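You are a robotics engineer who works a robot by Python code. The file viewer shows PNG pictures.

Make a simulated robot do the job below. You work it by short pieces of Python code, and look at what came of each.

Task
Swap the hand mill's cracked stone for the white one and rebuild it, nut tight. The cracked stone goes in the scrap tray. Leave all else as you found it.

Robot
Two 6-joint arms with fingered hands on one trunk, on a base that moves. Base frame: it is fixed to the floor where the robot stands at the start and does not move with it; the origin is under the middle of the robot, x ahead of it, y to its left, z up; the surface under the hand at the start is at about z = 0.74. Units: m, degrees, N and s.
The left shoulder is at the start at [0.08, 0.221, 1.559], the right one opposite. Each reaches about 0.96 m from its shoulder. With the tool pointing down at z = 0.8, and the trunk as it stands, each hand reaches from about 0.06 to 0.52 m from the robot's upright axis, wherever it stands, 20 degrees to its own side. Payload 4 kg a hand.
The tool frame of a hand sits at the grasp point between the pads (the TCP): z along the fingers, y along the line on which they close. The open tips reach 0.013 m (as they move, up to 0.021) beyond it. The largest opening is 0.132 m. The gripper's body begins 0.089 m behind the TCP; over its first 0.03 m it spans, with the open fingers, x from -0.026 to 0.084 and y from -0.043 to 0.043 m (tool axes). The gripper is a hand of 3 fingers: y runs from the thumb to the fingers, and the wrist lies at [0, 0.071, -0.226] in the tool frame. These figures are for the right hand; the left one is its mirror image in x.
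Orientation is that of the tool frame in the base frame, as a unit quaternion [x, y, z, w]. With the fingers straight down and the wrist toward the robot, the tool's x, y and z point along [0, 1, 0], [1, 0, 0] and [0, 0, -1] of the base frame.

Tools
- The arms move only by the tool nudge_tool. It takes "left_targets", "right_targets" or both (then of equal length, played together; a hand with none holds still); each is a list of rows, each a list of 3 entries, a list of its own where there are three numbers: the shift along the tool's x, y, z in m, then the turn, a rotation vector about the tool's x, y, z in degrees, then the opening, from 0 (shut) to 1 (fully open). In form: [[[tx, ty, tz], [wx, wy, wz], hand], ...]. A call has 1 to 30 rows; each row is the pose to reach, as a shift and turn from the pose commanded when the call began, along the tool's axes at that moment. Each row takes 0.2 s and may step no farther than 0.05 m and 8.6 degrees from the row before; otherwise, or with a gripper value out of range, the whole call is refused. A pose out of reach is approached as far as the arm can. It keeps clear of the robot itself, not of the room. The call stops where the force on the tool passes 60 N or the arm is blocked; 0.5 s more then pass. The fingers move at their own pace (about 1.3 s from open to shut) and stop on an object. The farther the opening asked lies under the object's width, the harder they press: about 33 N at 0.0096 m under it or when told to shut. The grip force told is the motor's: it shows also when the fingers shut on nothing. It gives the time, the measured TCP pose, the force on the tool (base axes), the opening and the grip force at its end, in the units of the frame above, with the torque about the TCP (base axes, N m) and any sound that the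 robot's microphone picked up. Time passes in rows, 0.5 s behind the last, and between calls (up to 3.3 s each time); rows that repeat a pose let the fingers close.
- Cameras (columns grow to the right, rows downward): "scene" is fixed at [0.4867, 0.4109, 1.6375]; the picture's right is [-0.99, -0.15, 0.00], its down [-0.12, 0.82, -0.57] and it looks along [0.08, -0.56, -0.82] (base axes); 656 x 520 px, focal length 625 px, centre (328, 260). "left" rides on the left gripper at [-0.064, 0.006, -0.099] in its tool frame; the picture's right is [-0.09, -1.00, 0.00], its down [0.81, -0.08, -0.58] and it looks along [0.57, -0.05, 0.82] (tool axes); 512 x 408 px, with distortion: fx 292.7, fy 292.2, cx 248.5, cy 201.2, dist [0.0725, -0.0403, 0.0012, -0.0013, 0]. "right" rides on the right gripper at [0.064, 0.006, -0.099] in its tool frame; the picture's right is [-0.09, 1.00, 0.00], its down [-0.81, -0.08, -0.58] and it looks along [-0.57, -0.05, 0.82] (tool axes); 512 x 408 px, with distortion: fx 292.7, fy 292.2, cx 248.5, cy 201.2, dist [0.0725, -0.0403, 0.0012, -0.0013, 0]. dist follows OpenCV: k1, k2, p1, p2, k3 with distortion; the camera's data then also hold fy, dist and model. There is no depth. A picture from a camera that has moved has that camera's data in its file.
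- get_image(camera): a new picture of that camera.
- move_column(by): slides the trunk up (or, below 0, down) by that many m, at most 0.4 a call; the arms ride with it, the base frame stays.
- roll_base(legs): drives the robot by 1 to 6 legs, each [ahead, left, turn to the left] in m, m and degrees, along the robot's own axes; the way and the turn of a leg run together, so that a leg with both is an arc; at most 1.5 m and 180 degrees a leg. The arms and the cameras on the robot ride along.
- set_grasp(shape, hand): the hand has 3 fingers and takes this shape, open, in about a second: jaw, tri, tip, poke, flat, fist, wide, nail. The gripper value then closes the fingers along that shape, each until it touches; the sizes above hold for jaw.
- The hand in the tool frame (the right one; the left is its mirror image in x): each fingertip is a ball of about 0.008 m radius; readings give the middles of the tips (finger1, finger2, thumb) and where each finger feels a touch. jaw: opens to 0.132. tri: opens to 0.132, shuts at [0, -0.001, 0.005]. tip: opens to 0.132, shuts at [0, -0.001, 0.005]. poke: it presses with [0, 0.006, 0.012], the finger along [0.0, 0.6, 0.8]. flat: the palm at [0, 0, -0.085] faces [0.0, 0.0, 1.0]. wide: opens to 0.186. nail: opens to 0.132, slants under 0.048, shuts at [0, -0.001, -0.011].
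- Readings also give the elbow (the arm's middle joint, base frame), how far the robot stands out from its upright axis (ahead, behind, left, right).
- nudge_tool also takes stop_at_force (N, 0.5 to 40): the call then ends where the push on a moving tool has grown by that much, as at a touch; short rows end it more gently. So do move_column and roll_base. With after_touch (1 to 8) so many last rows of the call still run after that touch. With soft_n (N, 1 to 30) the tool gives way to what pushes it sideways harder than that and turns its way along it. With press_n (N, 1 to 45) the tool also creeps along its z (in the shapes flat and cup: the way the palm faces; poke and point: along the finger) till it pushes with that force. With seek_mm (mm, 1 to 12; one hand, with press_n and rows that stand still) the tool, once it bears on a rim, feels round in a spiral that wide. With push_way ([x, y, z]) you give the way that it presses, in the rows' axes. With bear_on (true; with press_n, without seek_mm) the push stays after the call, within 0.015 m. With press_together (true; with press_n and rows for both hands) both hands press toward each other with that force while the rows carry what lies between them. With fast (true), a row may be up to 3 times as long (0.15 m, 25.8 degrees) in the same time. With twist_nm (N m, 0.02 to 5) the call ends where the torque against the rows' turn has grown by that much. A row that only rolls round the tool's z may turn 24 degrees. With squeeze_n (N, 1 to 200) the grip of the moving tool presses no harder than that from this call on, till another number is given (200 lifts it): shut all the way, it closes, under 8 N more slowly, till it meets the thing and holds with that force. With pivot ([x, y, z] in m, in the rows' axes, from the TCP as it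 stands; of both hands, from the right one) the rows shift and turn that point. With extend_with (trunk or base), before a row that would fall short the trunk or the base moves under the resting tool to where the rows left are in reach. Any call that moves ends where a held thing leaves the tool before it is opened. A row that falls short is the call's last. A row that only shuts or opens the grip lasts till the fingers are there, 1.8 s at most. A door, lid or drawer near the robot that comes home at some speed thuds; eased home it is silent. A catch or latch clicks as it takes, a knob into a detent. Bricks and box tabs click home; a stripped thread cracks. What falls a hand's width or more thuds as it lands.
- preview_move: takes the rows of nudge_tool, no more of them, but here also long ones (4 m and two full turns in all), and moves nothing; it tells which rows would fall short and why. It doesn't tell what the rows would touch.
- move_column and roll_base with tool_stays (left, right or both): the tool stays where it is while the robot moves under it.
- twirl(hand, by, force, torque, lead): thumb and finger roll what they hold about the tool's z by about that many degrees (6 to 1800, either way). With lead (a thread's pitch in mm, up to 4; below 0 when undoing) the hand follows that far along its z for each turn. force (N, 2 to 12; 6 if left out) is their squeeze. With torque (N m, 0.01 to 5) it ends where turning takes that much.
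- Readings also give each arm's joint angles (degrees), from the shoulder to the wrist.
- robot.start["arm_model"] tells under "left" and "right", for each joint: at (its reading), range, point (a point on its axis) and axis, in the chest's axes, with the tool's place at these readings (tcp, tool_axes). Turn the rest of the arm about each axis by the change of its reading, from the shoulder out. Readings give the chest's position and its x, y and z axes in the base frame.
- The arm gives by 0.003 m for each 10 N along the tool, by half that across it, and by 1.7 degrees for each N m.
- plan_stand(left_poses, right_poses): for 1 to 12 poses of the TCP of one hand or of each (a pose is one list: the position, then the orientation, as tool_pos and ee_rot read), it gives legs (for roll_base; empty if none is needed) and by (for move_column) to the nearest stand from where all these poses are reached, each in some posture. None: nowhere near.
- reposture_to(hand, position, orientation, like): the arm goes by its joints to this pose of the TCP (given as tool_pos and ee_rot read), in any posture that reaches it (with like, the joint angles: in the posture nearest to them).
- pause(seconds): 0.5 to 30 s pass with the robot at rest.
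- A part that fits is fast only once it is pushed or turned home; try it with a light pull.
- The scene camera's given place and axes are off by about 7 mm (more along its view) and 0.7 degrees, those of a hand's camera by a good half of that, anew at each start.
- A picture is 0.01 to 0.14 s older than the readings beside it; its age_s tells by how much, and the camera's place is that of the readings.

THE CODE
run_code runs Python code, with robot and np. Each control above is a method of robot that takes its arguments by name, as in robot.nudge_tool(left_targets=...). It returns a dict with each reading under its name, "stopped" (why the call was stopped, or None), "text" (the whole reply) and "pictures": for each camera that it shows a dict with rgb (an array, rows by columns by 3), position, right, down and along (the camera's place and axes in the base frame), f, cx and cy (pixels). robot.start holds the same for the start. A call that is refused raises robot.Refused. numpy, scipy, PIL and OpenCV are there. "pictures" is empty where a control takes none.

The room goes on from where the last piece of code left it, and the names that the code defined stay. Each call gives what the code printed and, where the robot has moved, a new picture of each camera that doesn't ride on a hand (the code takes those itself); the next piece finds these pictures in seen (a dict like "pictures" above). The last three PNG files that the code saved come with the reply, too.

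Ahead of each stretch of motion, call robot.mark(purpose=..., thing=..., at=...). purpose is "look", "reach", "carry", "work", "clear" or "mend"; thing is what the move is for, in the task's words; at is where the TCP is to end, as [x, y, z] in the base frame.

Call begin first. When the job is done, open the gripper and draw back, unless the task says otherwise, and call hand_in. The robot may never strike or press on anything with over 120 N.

Request:
begin()

```text
The code runs in /workdir/runs/start0.
t: 0.0
left_tool_pos: [0.6002, 0.2216, 0.9419]
left_ee_rot: [0.707, 0.708, 0.0, 0.0]
left_contact_force: [0.0, -0.3, -0.3]
left_torque: [0.01, -0.01, 0.0]
left_grip_width: 0.1317
left_finger_force: 0.0
left_shape: jaw
left_fingertips: [[-0.0124, 0.0741, 0.005], [0.0129, 0.074, 0.0049], [0.0004, -0.0756, 0.0036]]
left_joint angles: [0.0, 38.7, 0.0, 37.4, 0.0, -115.9, 0.0]
left_elbow: [0.3437, 0.2209, 1.2894]
right_tool_pos: [0.6007, -0.2199, 0.9433]
right_ee_rot: [0.707, 0.707, -0.001, 0.0]
right_contact_force: [-0.2, -1.8, 0.2]
right_torque: [-0.02, -0.03, -0.01]
right_grip_width: 0.1321
right_finger_force: 0.1
right_shape: jaw
right_fingertips: [[0.0123, 0.0739, 0.0047], [-0.0128, 0.074, 0.0053], [-0.0003, -0.0749, 0.0045]]
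right_joint angles: [0.0, 38.8, 0.0, 37.1, 0.0, -115.8, 0.0]
right_elbow: [0.3443, -0.2198, 1.2894]
trunk travel left (down, up): [-0.811, 0.029]
robot x, y, heading: [-0.0044, 0.0012, -0.3]
stands out: [0.726, 0.29, 0.292, 0.293]
chest position: [0.0045, 0.0006, 1.5591]
chest axes: [[1.0, 0.0, -0.0036], [0.0, 1.0, 0.0], [0.0036, 0.0, 1.0]]
at 0 s; pictures: scene
```

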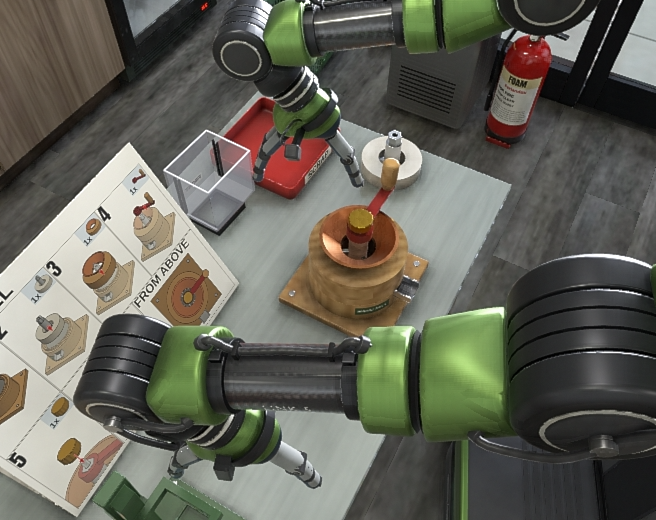

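```python
from PIL import Image
import cv2, json
print(robot.start.keys())
def save(p,name,scale=1,crop=None):
    im=Image.fromarray(p['rgb'])
    if crop: im=im.crop(crop)
    if scale!=1: im=im.resize((int(im.width*scale),int(im.height*scale)),Image.LANCZOS)
    im.save(name)
S0=robot.start['pictures']['scene']
print({k:v for k,v in S0.items() if k!='rgb'})
L0=robot.get_image(camera='left')['pictures']['left']
R0=robot.get_image(camera='right')['pictures']['right']
print({k:v for k,v in L0.items() if k!='rgb'})
print({k:v for k,v in R0.items() if k!='rgb'})
save(S0,'s.png',2); save(L0,'l.png',2); save(R0,'r.png',2)
print(robot.start['arm_model'])
```

```text
dict_keys(['stopped', 'text', 't', 'left_tool_pos', 'left_ee_rot', 'left_contact_force', 'left_torque', 'left_grip_width', 'left_finger_force', 'left_shape', 'left_fingertips', 'left_joint angles', 'left_elbow', 'right_tool_pos', 'right_ee_rot', 'right_contact_force', 'right_torque', 'right_grip_width', 'right_finger_force', 'right_shape', 'right_fingertips', 'right_joint angles', 'right_elbow', 'trunk travel left (down, up)', 'robot x, y, heading', 'stands out', 'chest position', 'chest axes', 'pictures', 'arm_model'])
{'position': array([0.4867, 0.4109, 1.6375]), 'right': array([-0.9894, -0.1451,  0.    ]), 'down': array([-0.1195,  0.8151, -0.5669]), 'along': array([ 0.0822, -0.5609, -0.8238]), 'f': 624.7, 'cx': 328.0, 'cy': 260.0, 'age_s': 0.026}
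{'position': array([0.6055, 0.1556, 1.0427]), 'right': array([-9.956e-01, -9.330e-02,  2.000e-04]), 'down': array([-0.0761,  0.8139,  0.5759]), 'along': array([-0.054 ,  0.5734, -0.8176]), 'f': 292.7, 'cx': 248.5, 'cy': 201.2, 'fy': 292.2, 'dist': array([ 0.0725, -0.0403,  0.0012, -0.0013,  0.    ]), 'model': 'radial', 'age_s': 0.045}
{'position': array([ 0.6066, -0.1574,  1.0411]), 'right': array([ 0.9956, -0.0934, -0.0013]), 'down': array([-0.0757, -0.8153,  0.5741]), 'along': array([-0.0547, -0.5714, -0.8188]), 'f': 292.7, 'cx': 248.5, 'cy': 201.2, 'fy': 292.2, 'dist': array([ 0.0725, -0.0403,  0.0012, -0.0013,  0.    ]), 'model': 'radial', 'age_s': 0.022}
{'left': {'at': [0.01, 38.69, 0.0, 37.43, 0.02, -115.94, 0.04], 'range': [[-107.0, 107.0], [-66.0, 124.0], [0.0, 0.0], [2.0, 147.0], [-164.0, 164.0], [-115.0, 115.0], [-172.0, 172.0]], 'point': [[0.074, 0.2209, 0.104], [0.0744, 0.2209, 0.0004], [0.1451, 0.2209, -0.0872], [0.3394, 0.2209, -0.2676], [0.4367, 0.2209, -0.3304], [0.6627, 0.2209, -0.3854], [0.6181, 0.2209, -0.4393]], 'axis': [[-0.0036, 0.0, 1.0], [0.0001, -1.0, 0.0], [0.0, 0.0, 0.0], [0.0001, -1.0, 0.0], [-0.9716, -0.0001, 0.2365], [0.0002, -1.0, 0.0003], [0.6377, 0.0004, 0.7703]], 'slides': [False, False, False, False, False, False, False], 'tcp': [0.5935, 0.2209, -0.6115], 'tool_axes': [[-0.0007, 1.0, 0.0001], [1.0, 0.0007, 0.0066], [0.0066, 0.0001, -1.0]]}, 'right': {'at': [0.0, 38.83, 0.0, 37.1, 0.0, -115.8, 0.0], 'range': [[-107.0, 107.0], [-66.0, 124.0], [0.0, 0.0], [2.0, 147.0], [-164.0, 164.0], [-115.0, 115.0], [-172.0, 172.0]], 'point': [[0.074, -0.2208, 0.104], [0.0744, -0.2208, 0.0004], [0.1453, -0.2208, -0.087], [0.3401, -0.2208, -0.267], [0.4372, -0.2208, -0.33], [0.663, -0.2208, -0.3857], [0.6184, -0.2208, -0.4396]], 'axis': [[0.0036, 0.0, -1.0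], [0.0, -1.0, 0.0], [0.0, 0.0, 0.0], [0.0, -1.0, 0.0], [0.9709, 0.0, -0.2395], [0.0, -1.0, 0.0], [-0.6382, 0.0, -0.7699]], 'slides': [False, False, False, False, False, False, False], 'tcp': [0.5937, -0.2208, -0.6117], 'tool_axes': [[0.0, 1.0, 0.0], [1.0, 0.0, 0.0059], [0.0059, 0.0, -1.0]]}}
at 0 s; pictures: s.png, l.png, r.png
```

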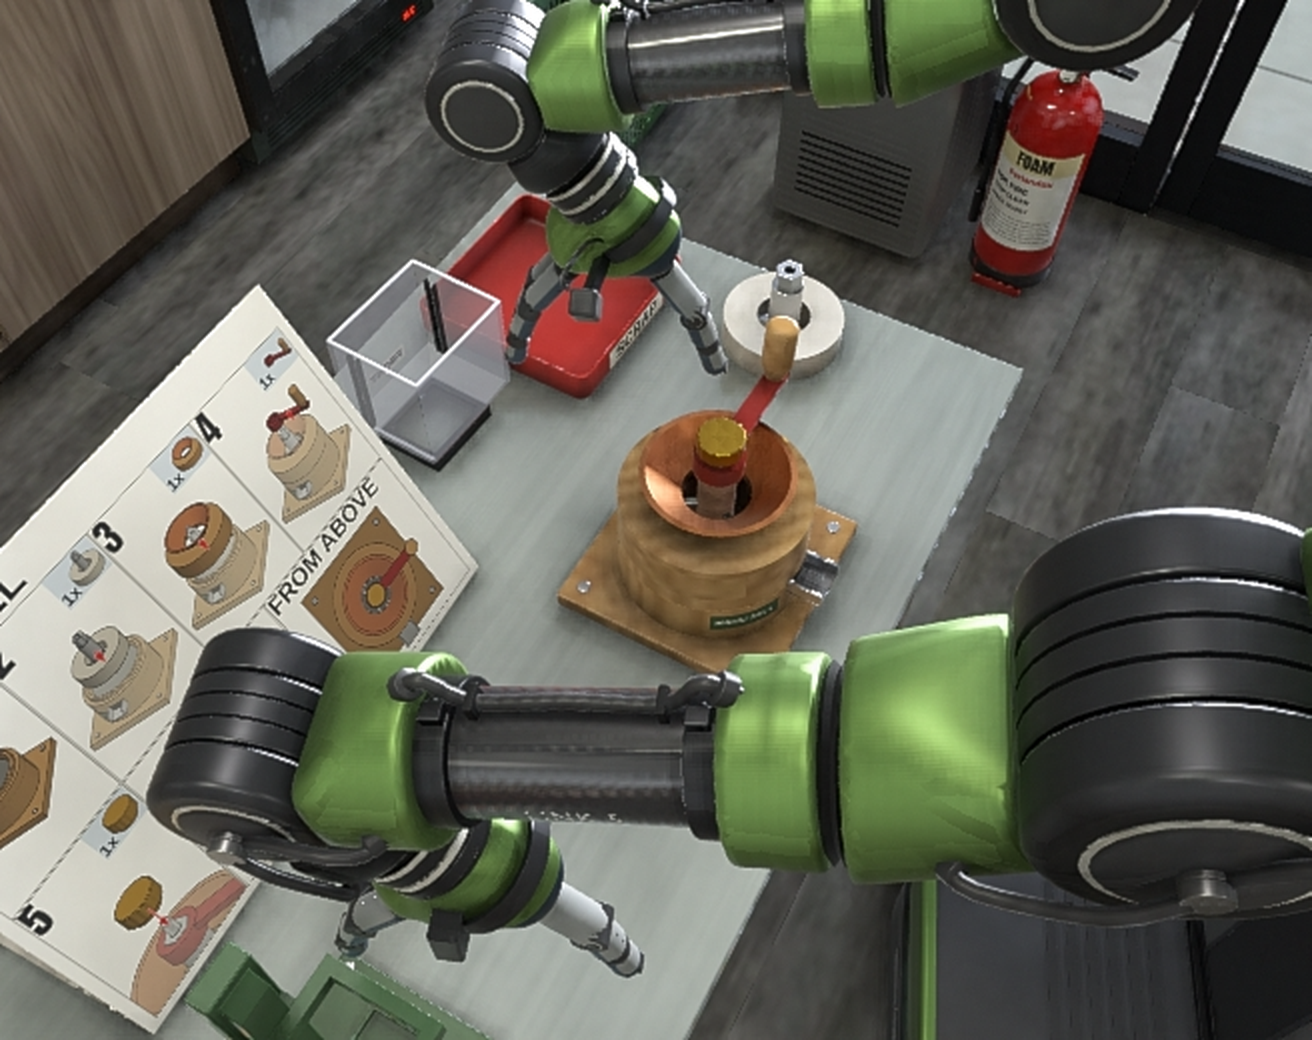

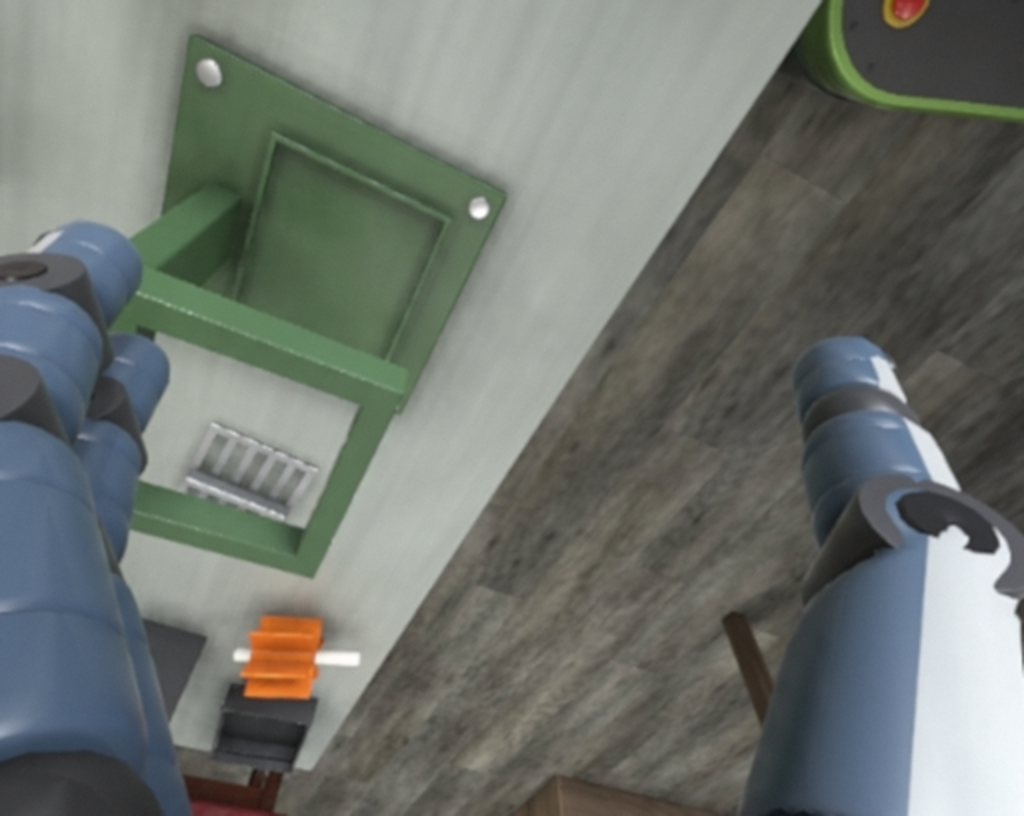

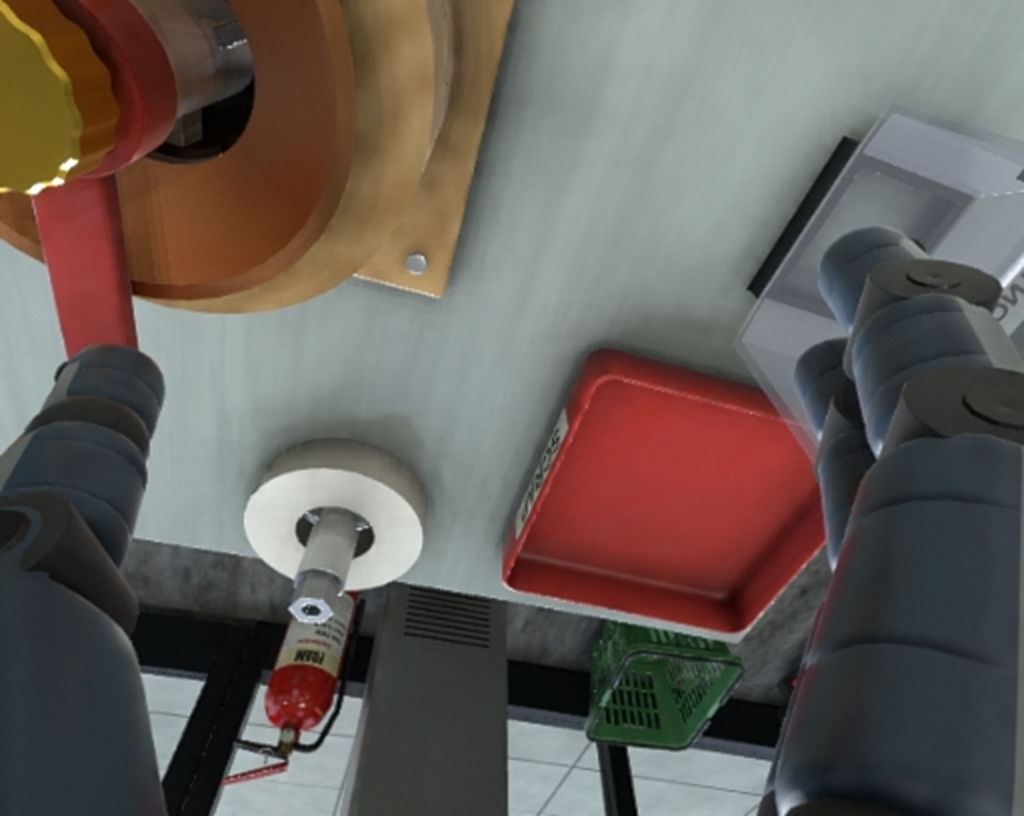

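```python
save(S0,'a.png',4,(0,130,250,520))
save(S0,'b.png',6,(270,110,450,340))
save(R0,'c.png',6,(100,200,240,340))
```

```text
at 0 s; pictures: a.png, b.png, c.png
```

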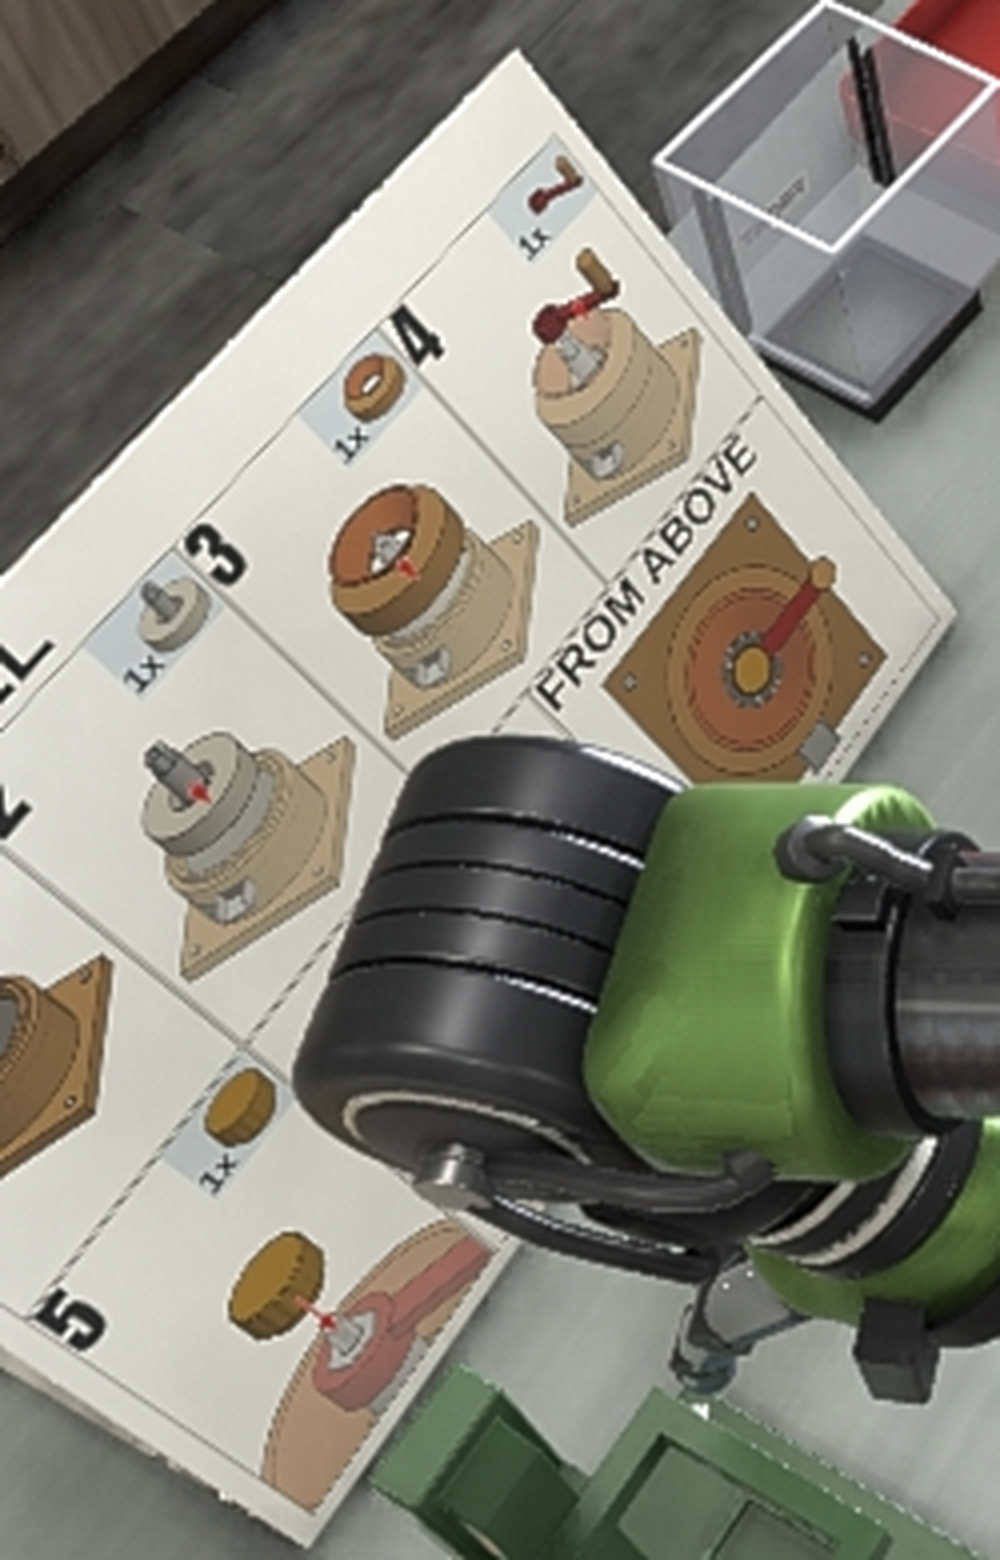

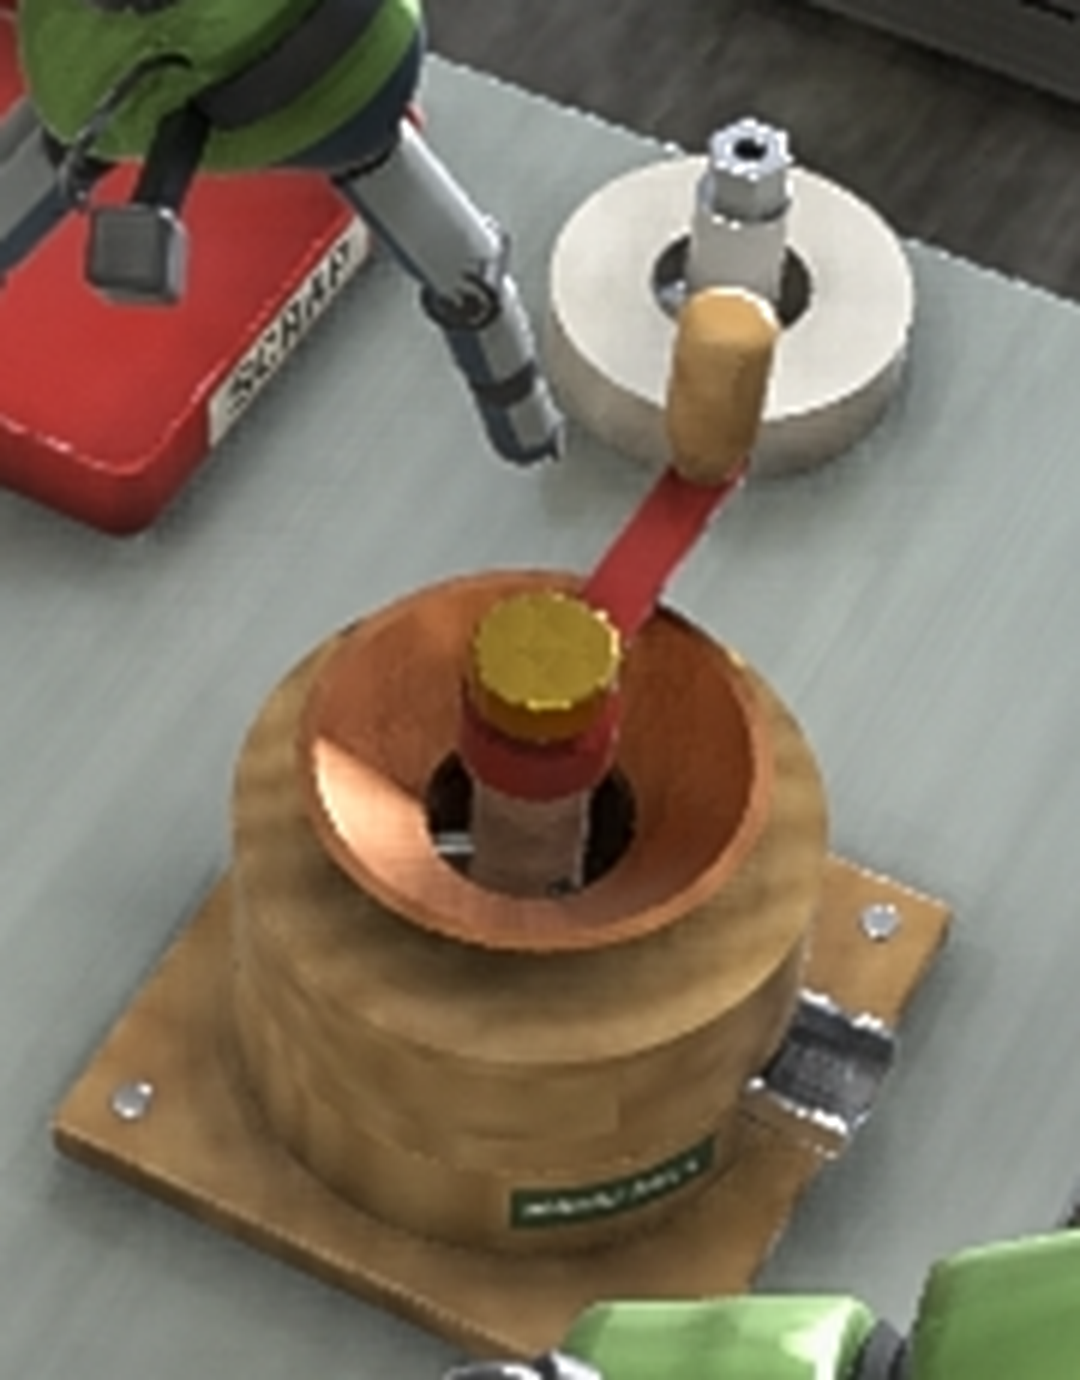

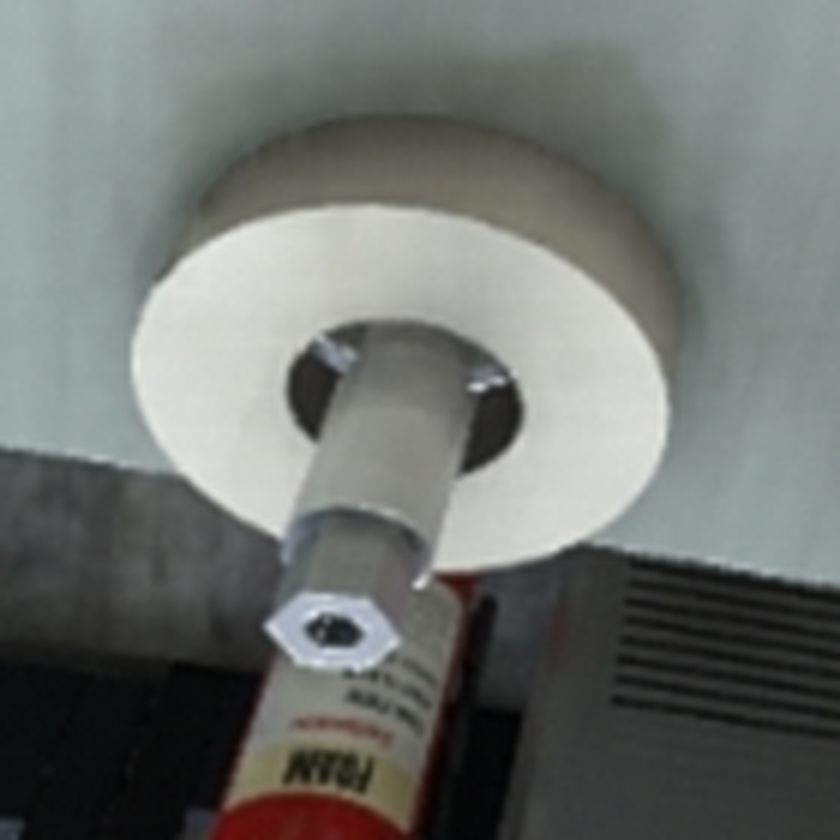

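```python
from scipy.spatial.transform import Rotation as Rot
from scipy.optimize import least_squares
np.set_printoptions(precision=4,suppress=True,linewidth=150)
def ray(p,u,v):
    if 'dist' in p:
        K=np.array([[p['f'],0,p['cx']],[0,p['fy'],p['cy']],[0,0,1]])
        x,y=cv2.undistortPoints(np.array([[[u,v]]],float),K,np.array(p['dist']))[0,0]
    else:
        x=(u-p['cx'])/p['f'];y=(v-p['cy'])/p['f']
    d=x*np.array(p['right'])+y*np.array(p['down'])+np.array(p['along'])
    return np.array(p['position']),d/np.linalg.norm(d)
def onz(p,u,v,z):
    o,d=ray(p,u,v); return o+d*(z-o[2])/d[2]
def proj(p,X):
    X=np.atleast_2d(X)-p['position']
    x=X@p['right']/(X@p['along']); y=X@p['down']/(X@p['along'])
    if 'dist' in p:
        k1,k2,p1,p2,k3=p['dist']; r2=x*x+y*y; c=1+k1*r2+k2*r2*r2
        x,y=x*c+2*p1*x*y+p2*(r2+2*x*x), y*c+p1*(r2+2*y*y)+2*p2*x*y
        return np.stack([p['cx']+p['f']*x,p['cy']+p['fy']*y],-1)
    return np.stack([p['cx']+p['f']*x,p['cy']+p['f']*y],-1)
def tri(*obs):
    A=np.zeros((3,3));b=np.zeros(3);rs=[]
    for p,u,v in obs:
        o,d=ray(p,u,v);M=np.eye(3)-np.outer(d,d);A+=M;b+=M@o;rs.append((o,M))
    X=np.linalg.solve(A,b)
    return X,[round(float(np.linalg.norm(M@(X-o))),4) for o,M in rs]
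# white stone hex top
print('hex top',tri((S0,270+750/6,110+150/6),(R0,100+333/6,200+630/6)))
print('screw base',tri((S0,270+880/6,110+921/6),(R0,416/2,263/2)))
print('screw base',tri((S0,270+131/6,110+1100/6),(R0,416/2,263/2)))
print('stone top c',tri((S0,270+731/6,110+285/6),(R0,100+405/6,200+398/6)))
print('tray corner',tri((S0,586/2,378/2),(R0,600/2,352/2)))
for n,(u,v) in dict(nut=(270+547/6,110+650/6),knob=(270+728/6,110+320/6)).items():
    for z in (0.86,0.88,0.9,0.92,0.94): print(n,onz(S0,u,v,z))
for n,(u,v) in dict(corner=(511,185),e1=(460,310),e2=(345,520),e3=(341,120),e4=(257,92),b1=(279,300),b2=(428,262),b3=(360,335)).items(): print(n,onz(S0,u,v,0.74))
```

```text
hex top (array([ 0.4871, -0.4078,  0.8527]), [0.0012, 0.0012])
screw base (array([ 0.4449, -0.4192,  0.4112]), [0.0493, 0.0493])
screw base (array([ 0.5941, -0.2032,  0.7364]), [0.0763, 0.0763])
stone top c (array([ 0.4878, -0.4051,  0.801 ]), [0.0029, 0.0029])
tray corner (array([ 0.6463, -0.2953,  0.8079]), [0.0057, 0.0057])
nut [ 0.5239 -0.2053  0.86  ]
nut [ 0.523  -0.1895  0.88  ]
nut [ 0.522  -0.1736  0.9   ]
nut [ 0.5211 -0.1578  0.92  ]
nut [ 0.5201 -0.1419  0.94  ]
knob [ 0.4871 -0.3303  0.86  ]
knob [ 0.4871 -0.3113  0.88  ]
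knob [ 0.4871 -0.2922  0.9   ]
knob [ 0.4871 -0.2731  0.92  ]
knob [ 0.4871 -0.2541  0.94  ]
corner [ 0.2572 -0.4219  0.74  ]
e1 [ 0.3458 -0.1326  0.74  ]
e2 [0.4914 0.2198 0.74  ]
e3 [ 0.6006 -0.5508  0.74  ]
e4 [ 0.7899 -0.61    0.74  ]
b1 [ 0.6455 -0.1081  0.74  ]
b2 [ 0.4035 -0.2212  0.74  ]
b3 [ 0.504  -0.0625  0.74  ]
at 0 s; pictures: none, as the robot has not moved
```

```python
save(R0,'a.png',5,(0,0,270,210))
save(S0,'b.png',10,(305,150,415,280))
```

```text
at 0 s; pictures: a.png, b.png
```

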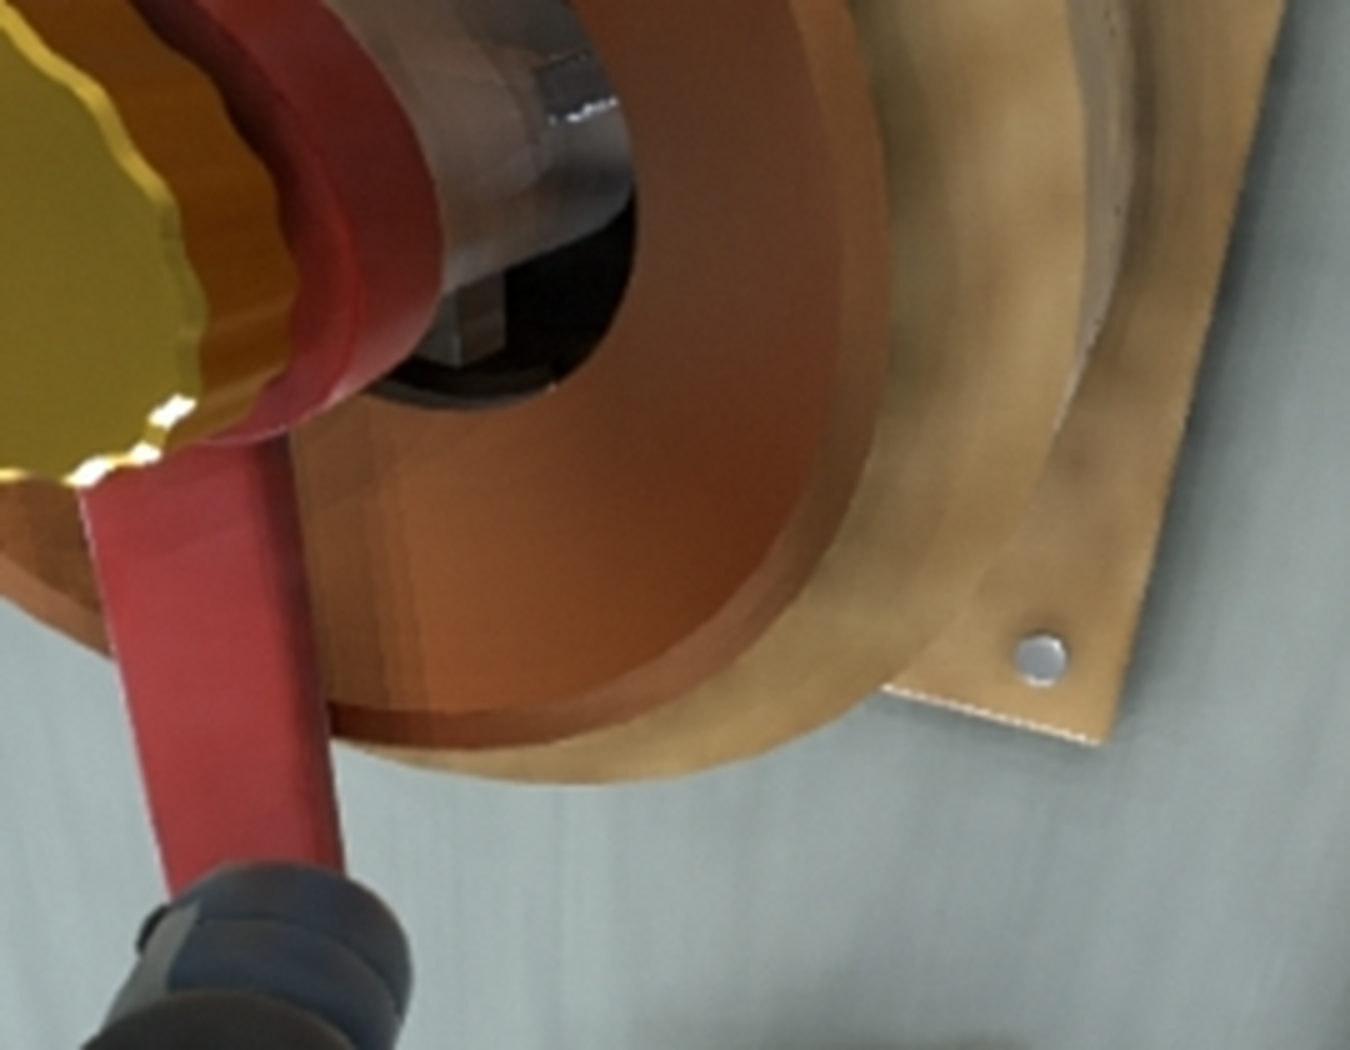

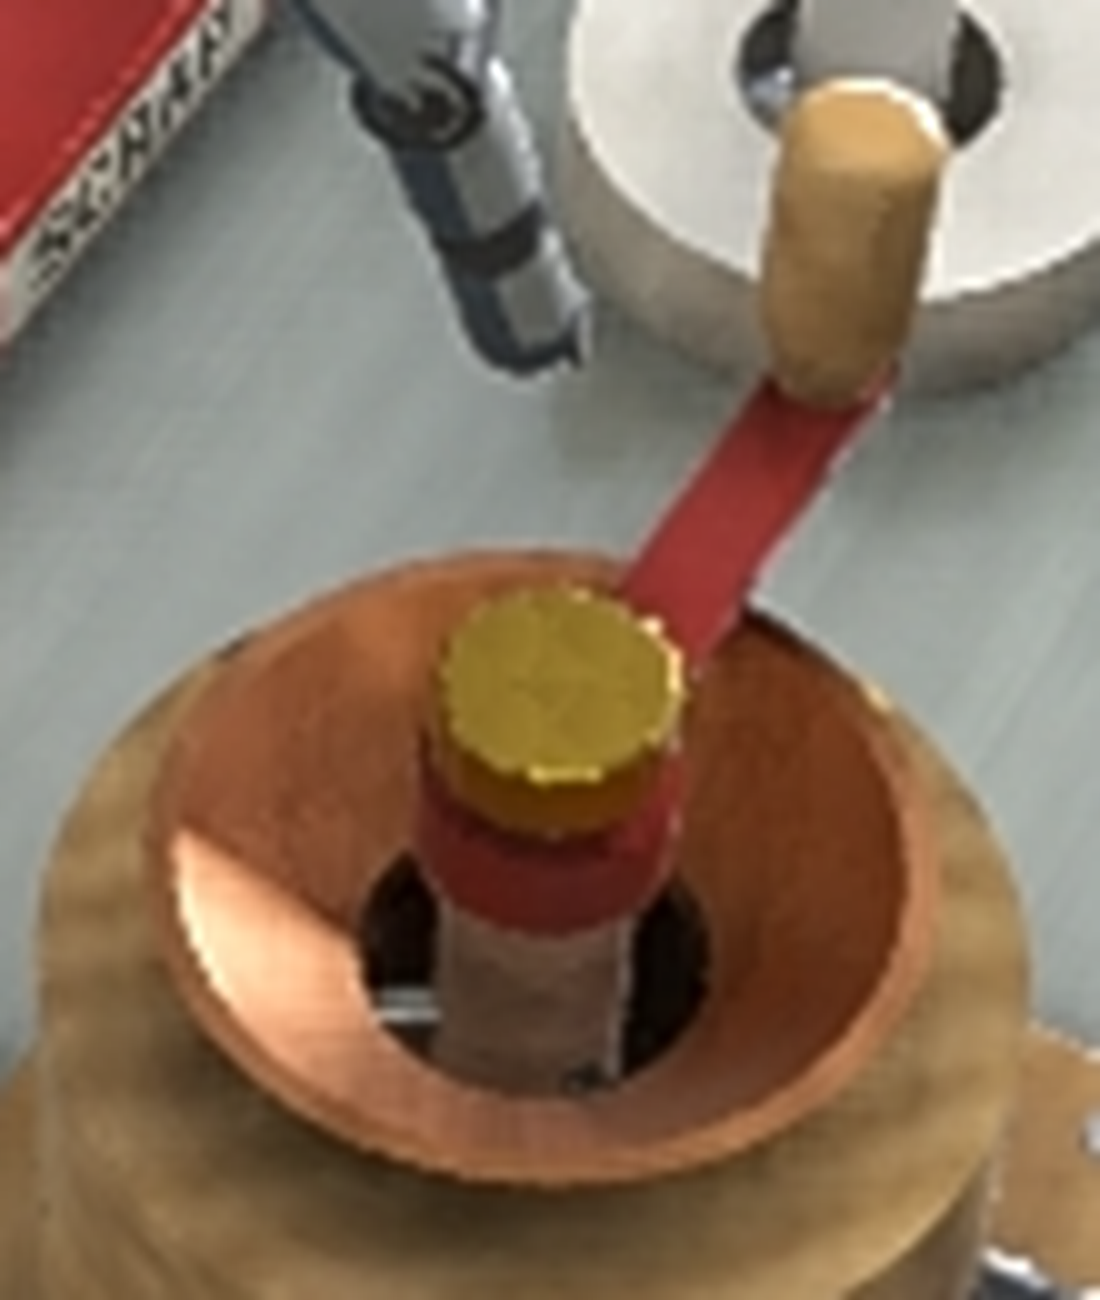

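```python
def P(p,pts,s=1,o=(0,0)): return [(p,o[0]+x/s,o[1]+y/s) for x,y in pts]
def fitc(circles,x0,verbose=True):
    # circles: name -> (obs list, z0, r0); common axis
    names=list(circles)
    def res(v):
        out=[]
        for i,n in enumerate(names):
            z,r=v[2+2*i],v[3+2*i]
            for p,u,w in circles[n][0]:
                X=onz(p,u,w,z); dist=np.linalg.norm(X-p['position'])
                out.append((np.hypot(X[0]-v[0],X[1]-v[1])-r)/dist*p['f'])
        return out
    v0=list(x0)+[q for n in names for q in circles[n][1:]]
    s=least_squares(res,v0)
    if verbose:
        print('axis',s.x[:2],'rms px',np.sqrt(np.mean(s.fun**2)))
        for i,n in enumerate(names): print(' ',n,'z %.4f r %.4f'%(s.x[2+2*i],s.x[3+2*i]))
    return s.x
C={
'nut':(P(S0,[(440,685),(685,685),(562,587),(562,782),(470,620),(650,755)],10,(305,150))+P(R0,[(15,0),(95,90),(172,190),(205,320),(190,410),(100,480),(0,480)],5),0.92,0.018),
'hop':(P(S0,[(143,850),(938,880),(530,548),(550,1188),(260,1090),(830,1085),(260,640),(820,655)],10,(305,150))+P(R0,[(850,0),(888,250),(862,480),(760,645),(600,730),(430,750),(0,598)],5),0.88,0.06),
'cov':(P(S0,[(37,940),(1030,960),(100,760),(960,780),(860,1270)],10,(305,150))+P(S0,[(530,1063),(350,1005)],6,(270,110))+P(R0,[(1065,0),(1085,230),(1040,480),(890,685),(720,765),(560,785),(400,765)],5),0.85,0.07),
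'hole':(P(S0,[(358,950),(712,960),(535,1098),(400,1045),(665,1050)],10,(305,150))+P(R0,[(570,0),(635,170),(620,300),(555,385),(465,410),(380,395)],5),0.85,0.028)}
v=fitc(C,(0.52,-0.17))
W={'top':(P(S0,[(550,295),(913,300),(730,155),(770,418),(620,390),(860,385)],6,(270,110))+P(R0,[(132,360),(190,245),(370,205),(560,250),(668,420),(600,535),(470,568),(220,490)],6,(100,200)),0.77,0.055),
'hole':(P(S0,[(652,285),(812,290)],6,(270,110))+P(R0,[(288,385),(522,410),(400,320),(470,472),(318,440)],6,(100,200)),0.77,0.02)}
w=fitc(W,(0.487,-0.41))
```

```text
axis [ 0.5141 -0.1624] rms px 3.9361346467732723
  nut z 0.9255 r 0.0191
  hop z 0.8812 r 0.0601
  cov z 0.8567 r 0.0769
  hole z 0.8587 r 0.0287
axis [ 0.4863 -0.4123] rms px 2.186721410284667
  top z 0.7962 r 0.0536
  hole z 0.7986 r 0.0232
at 0 s; pictures: none, as the robot has not moved
```

```python
AM=robot.start['arm_model']
st=robot.start
IDX=[0,1,3,4,5,6]
def fk(side,q,chest=None,cax=None,full=False):
    m=AM[side]; R=np.eye(3); t=np.zeros(3); pts=[]
    for i in range(7):
        a=np.array(m['axis'][i]); p=np.array(m['point'][i]); pts.append(R@p+t)
        if i==2: continue
        Ri=Rot.from_rotvec(a/np.linalg.norm(a)*np.radians(q[i]-m['at'][i])).as_matrix()
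        t=t+R@(p-Ri@p); R=R@Ri
    pos=R@np.array(m['tcp'])+t; A=R@np.array(m['tool_axes']).T
    chest=np.array(st['chest position']) if chest is None else np.array(chest)
    cax=np.array(st['chest axes']).T if cax is None else np.array(cax).T
    if full: return chest+cax@pos,cax@A,[chest+cax@x for x in pts]
    return chest+cax@pos,cax@A
print(fk('right',st['right_joint angles']))
R_DOWN=np.array([[0,1,0],[1,0,0],[0,0,-1.]]).T
def Ryaw(a): return Rot.from_euler('z',a,degrees=True).as_matrix()@R_DOWN
def ik(side,pos,R,q0,chest=None,cax=None):
    rg=np.array(AM[side]['range'])[IDX]
    def f(x):
        q=np.zeros(7);q[IDX]=x
        p,A=fk(side,q,chest,cax)
        return np.r_[(p-pos)*100,Rot.from_matrix(A@R.T).as_rotvec()*20]
    x0=np.clip(np.array(q0)[IDX],rg[:,0]+.01,rg[:,1]-.01)
    s=least_squares(f,x0,bounds=(rg[:,0],rg[:,1]))
    q=np.zeros(7);q[IDX]=s.x
    return q,np.linalg.norm(s.fun)
def scan(side,pos,dz=0,yaws=(0,20,40,60,80,100,120,140,160,180),dxy=(0,0)):
    ch=np.array(st['chest position'])+[dxy[0],dxy[1],dz]
    for sg in (1,-1):
        q=st[side+'_joint angles']
        for y in yaws:
            q,e=ik(side,np.array(pos),Ryaw(sg*y),q,ch)
            print(side,pos,dz,sg*y,np.round(q[IDX]),'ERR %.2f'%e if e>0.02 else '')
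scan('right',(0.515,-0.165,0.92))
scan('left',(0.515,-0.165,0.90))
```

```text
(array([ 0.5957, -0.2202,  0.945 ]), array([[ 0.    ,  1.    ,  0.0018],
       [ 1.    ,  0.    ,  0.    ],
       [ 0.    ,  0.0018, -1.    ]]))
right (0.515, -0.165, 0.92) 0 0 [  -6.   24.   54.    5. -115.    7.] ERR 3.05
right (0.515, -0.165, 0.92) 0 20 [  -9.   23.   56.   -8. -115.  -13.] ERR 2.89
right (0.515, -0.165, 0.92) 0 40 [ -11.   20.   63.  -20. -115.  -33.] ERR 1.47
right (0.515, -0.165, 0.92) 0 60 [ -14.   17.   68.  -30. -112.  -51.] 
right (0.515, -0.165, 0.92) 0 80 [ -16.   14.   73.  -37. -103.  -68.] 
right (0.515, -0.165, 0.92) 0 100 [-16.  10.  78. -40. -92. -84.] 
right (0.515, -0.165, 0.92) 0 120 [ -16.    6.   83.  -39.  -80. -100.] 
right (0.515, -0.165, 0.92) 0 140 [ -15.    2.   87.  -35.  -68. -118.] 
right (0.515, -0.165, 0.92) 0 160 [ -12.   -0.   90.  -24.  -57. -141.] 
right (0.515, -0.165, 0.92) 0 180 [  -9.   -2.   92.   -7.  -51. -169.] 
right (0.515, -0.165, 0.92) 0 0 [  -6.   24.   54.    5. -115.    7.] ERR 3.05
right (0.515, -0.165, 0.92) 0 -20 [  -4.   21.   61.   17. -115.   28.] ERR 2.00
right (0.515, -0.165, 0.92) 0 -40 [  -1.   18.   66.   28. -114.   46.] 
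right (0.515, -0.165, 0.92) 0 -60 [   1.   15.   71.   35. -106.   63.] 
right (0.515, -0.165, 0.92) 0 -80 [  2.  11.  77.  39. -96.  79.] 
right (0.515, -0.165, 0.92) 0 -100 [  2.   7.  82.  40. -84.  95.] 
right (0.515, -0.165, 0.92) 0 -120 [  1.   3.  86.  36. -71. 113.] 
right (0.515, -0.165, 0.92) 0 -140 [ -1.   0.  89.  28. -60. 134.] 
right (0.515, -0.165, 0.92) 0 -160 [ -5.  -1.  91.  12. -52. 160.] 
right (0.515, -0.165, 0.92) 0 -180 [ -2.  -2.  92.  10. -49. 172.] ERR 3.53
left (0.515, -0.165, 0.9) 0 0 [-38.  49.  12.  23. -88.  31.] ERR 3.39
left (0.515, -0.165, 0.9) 0 20 [-36.  49.  12.  32. -82.  45.] ERR 2.42
left (0.515, -0.165, 0.9) 0 40 [-35.  48.  12.  40. -74.  59.] ERR 1.20
left (0.515, -0.165, 0.9) 0 60 [-35.  52.   2.  47. -61.  68.] 
left (0.515, -0.165, 0.9) 0 80 [-35.  51.   2.  51. -50.  82.] ERR 1.40
left (0.515, -0.165, 0.9) 0 100 [-36.  51.   2.  50. -38. 100.] ERR 2.66
left (0.515, -0.165, 0.9) 0 120 [-39.  51.   2.  36. -25. 130.] ERR 3.56
left (0.515, -0.165, 0.9) 0 140 [-40.  51.   2.   8. -19. 172.] ERR 4.00
left (0.515, -0.165, 0.9) 0 160 [-37.  49.   2.  20. -16. 172.] ERR 6.94
left (0.515, -0.165, 0.9) 0 180 [-34.  46.   2.  35.  -7. 172.] ERR 10.81
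left (0.515, -0.165, 0.9) 0 0 [-38.  49.  12.  23. -88.  31.] ERR 3.39
left (0.515, -0.165, 0.9) 0 -20 [-39.  50.  12.  12. -91.  16.] ERR 4.01
left (0.515, -0.165, 0.9) 0 -40 [-41.  50.  12.   1. -93.   1.] ERR 4.25
left (0.515, -0.165, 0.9) 0 -60 [-43.  50.  12. -11. -92. -14.] ERR 4.07
left (0.515, -0.165, 0.9) 0 -80 [-45.  49.  12. -21. -88. -29.] ERR 3.51
left (0.515, -0.165, 0.9) 0 -100 [-47.  49.  12. -31. -83. -43.] ERR 2.59
left (0.515, -0.165, 0.9) 0 -120 [-48.  48.  12. -39. -75. -56.] ERR 1.40
left (0.515, -0.165, 0.9) 0 -140 [-49.  47.  12. -45. -66. -70.] ERR 0.03
left (0.515, -0.165, 0.9) 0 -160 [-48.  51.   2. -51. -52. -80.] ERR 1.18
left (0.515, -0.165, 0.9) 0 -180 [-47.  51.   2. -50. -40. -97.] ERR 2.49
at 0 s; pictures: none, as the robot has not moved
```

```python
from PIL import ImageDraw
def pose(r,side): return np.array(r[side+'_tool_pos']),Rot.from_quat(r[side+'_ee_rot']).as_matrix()
def tips(r,side):
    p,R=pose(r,side); return p+np.array(r[side+'_fingertips'])@R.T
def overlay(p,name,curves,scale=2,crop=None,col=(0,255,255)):
    im=Image.fromarray(p['rgb']); o=(0,0)
    if crop: im=im.crop(crop); o=crop[:2]
    im=im.resize((int(im.width*scale),int(im.height*scale)),Image.LANCZOS); d=ImageDraw.Draw(im)
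    for c in curves:
        uv=(proj(p,c)-o)*scale
        for x,y in uv: d.ellipse([x-1,y-1,x+1,y+1],fill=col)
    im.save(name)
def circ(c,r,n=60): 
    a=np.linspace(0,2*np.pi,n,endpoint=False); return np.array(c)+r*np.stack([np.cos(a),np.sin(a),0*a],1)
def ball(p,c,r=0.008,n=24):
    d=c-p['position'];d/=np.linalg.norm(d);a=np.cross(d,[0.3,0.5,0.1]);a/=np.linalg.norm(a);b=np.cross(d,a)
    t=np.linspace(0,2*np.pi,n,endpoint=False); return np.vstack([c,c+r*(np.outer(np.cos(t),a)+np.outer(np.sin(t),b))])
T=np.vstack([tips(st,'right'),tips(st,'left')])
overlay(S0,'a.png',[ball(S0,t) for t in T],8,(235,130,385,210))
overlay(S0,'b.png',[ball(S0,t) for t in T],7,(155,435,335,505))
overlay(R0,'c.png',[ball(R0,t) for t in T[:3]],2.5)
```

```text
at 0 s; pictures: a.png, b.png, c.png
```

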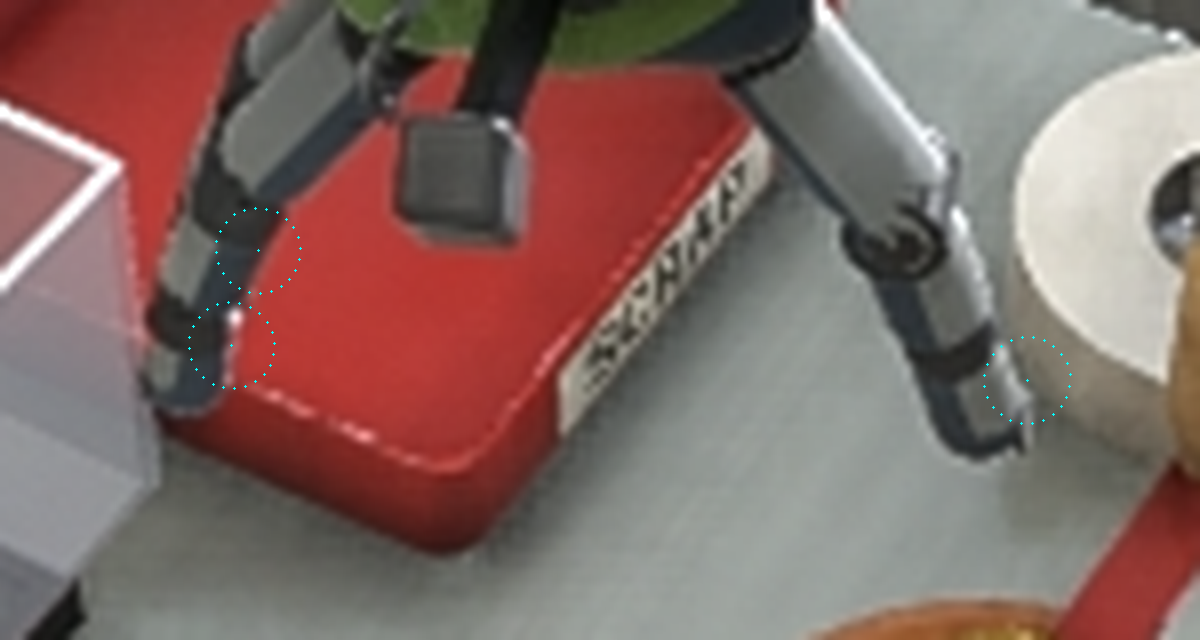

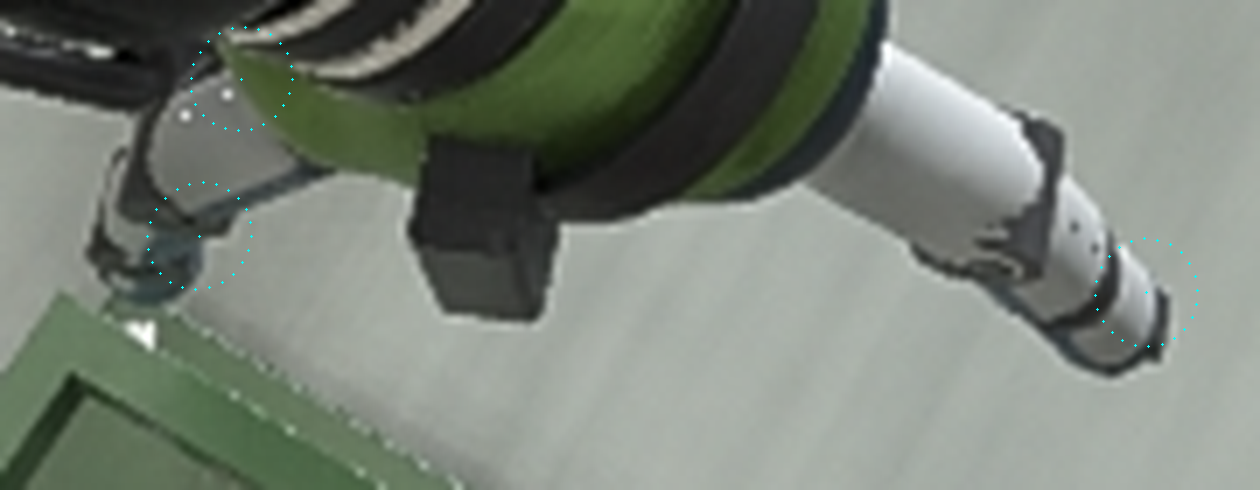

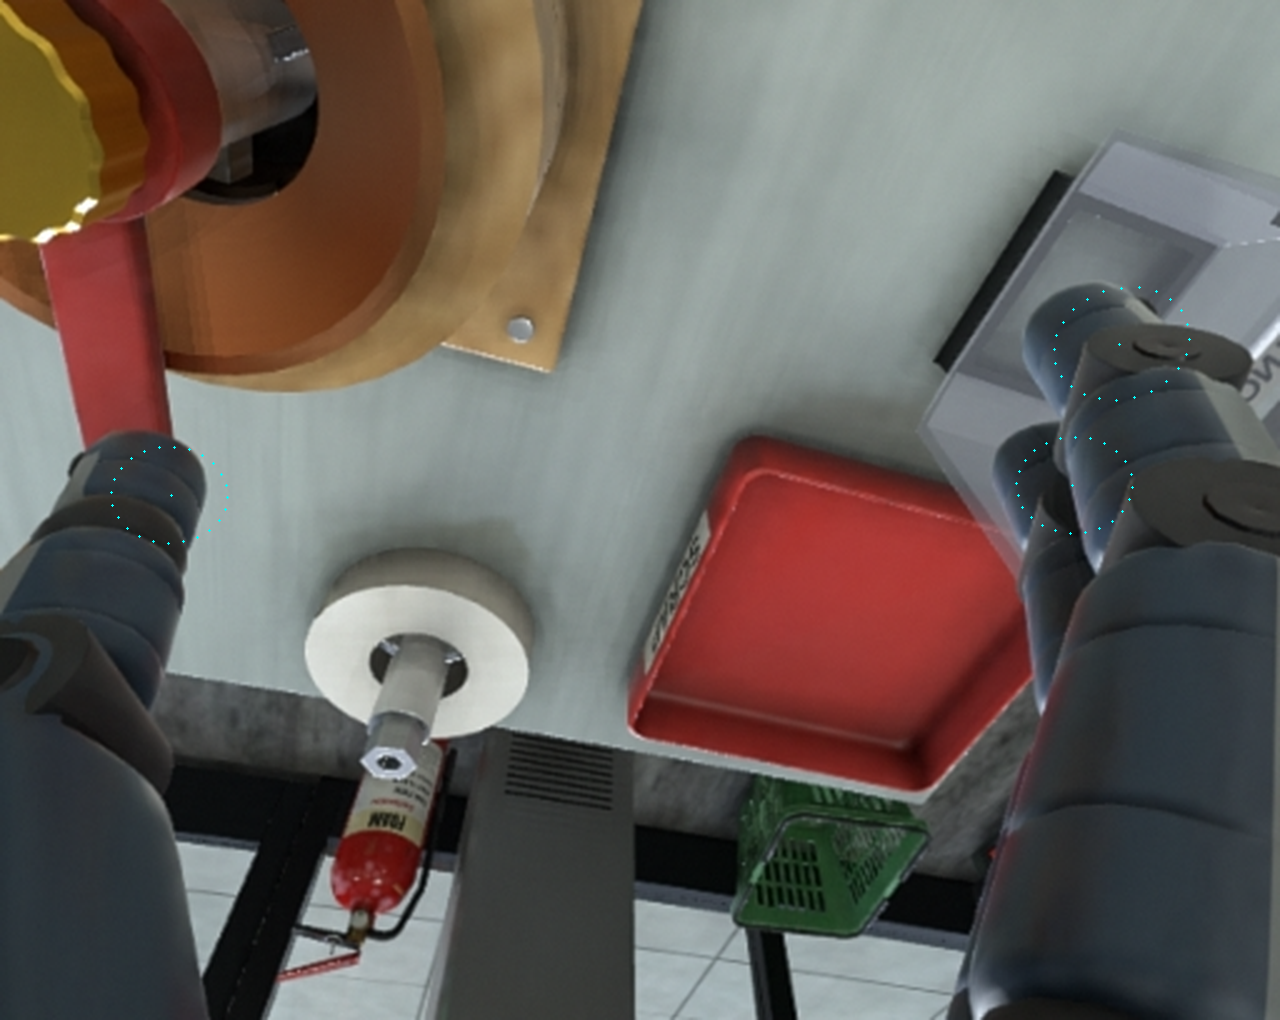

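```python
def adj(p,d):
    q=dict(p); A=np.array([p['right'],p['down'],p['along']]).T
    q['position']=np.array(p['position'])+A@np.array(d[:3])
    B=A@Rot.from_rotvec(np.radians(d[3:6])).as_matrix()
    q['right'],q['down'],q['along']=B.T
    return q
tipobs_S=[(0,235+186/8,130+375/8),(2,235+982/8,130+418/8),(3+1,155+152/7,435+258/7),(5,155+1112/7,435+322/7)]
print(T)
tipobs_R=[(0,1091/2.5,345/2.5),(1,1049/2.5,477/2.5),(2,147/2.5,487/2.5)]
def calres(d,p,obs,T,sp,sr,sig=1.0):
    q=adj(p,d); out=[]
    for i,u,v in obs: out+=list((proj(q,T[i])[0]-[u,v])/sig)
    return np.r_[out,np.array(d[:3])/sp,np.array(d[3:])/sr]
s=least_squares(calres,np.zeros(6),args=(S0,tipobs_S,T,np.array([.004,.004,.008]),0.45,0.6));dS=s.x;print(dS,s.fun)
s=least_squares(calres,np.zeros(6),args=(R0,tipobs_R,T,np.array([.0025,.0025,.004]),0.25,1.2));dR=s.x;print(dR,s.fun)
Sa=adj(S0,dS);Ra=adj(R0,dR)
def sub(C,m): return {n:([(m[id(p)],u,v) for p,u,v in c[0]],)+c[1:] for n,c in C.items()}
m={id(S0):Sa,id(R0):Ra}
v=fitc(sub(C,m),(0.52,-0.17)); w=fitc(sub(W,m),(0.487,-0.41))
print('hex top',tri((Sa,270+750/6,110+150/6),(Ra,100+333/6,200+630/6)))
```

```text
[[ 0.6746 -0.2076  0.9385]
 [ 0.6747 -0.2327  0.9379]
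 [ 0.5258 -0.2202  0.9389]
 [ 0.6743  0.2093  0.9369]
 [ 0.6742  0.2346  0.937 ]
 [ 0.5246  0.2219  0.9383]]
[-0.0009  0.0012 -0.0012  0.427   0.57   -0.1136] [ 0.5968  0.2721  0.2129 -0.9101  0.8566  1.2916 -1.4782 -0.7642 -0.2247  0.3091 -0.1532  0.9489  1.2667 -0.2524]
[ 0.0034  0.0008 -0.0002 -0.0499  0.1528 -0.1376] [ 0.1839 -1.5187 -0.354   1.2874  0.3937  0.5121  1.3754  0.3253 -0.0559 -0.1996  0.6114 -0.5502]
axis [ 0.5143 -0.1665] rms px 0.4550390822047492
  nut z 0.9199 r 0.0182
  hop z 0.8783 r 0.0605
  cov z 0.8540 r 0.0773
  hole z 0.8534 r 0.0277
axis [ 0.4778 -0.4424] rms px 0.6141067046852106
  top z 0.7723 r 0.0578
  hole z 0.7730 r 0.0252
hex top (array([ 0.4773, -0.4415,  0.8312]), [0.0003, 0.0003])
at 0 s; pictures: none, as the robot has not moved
```

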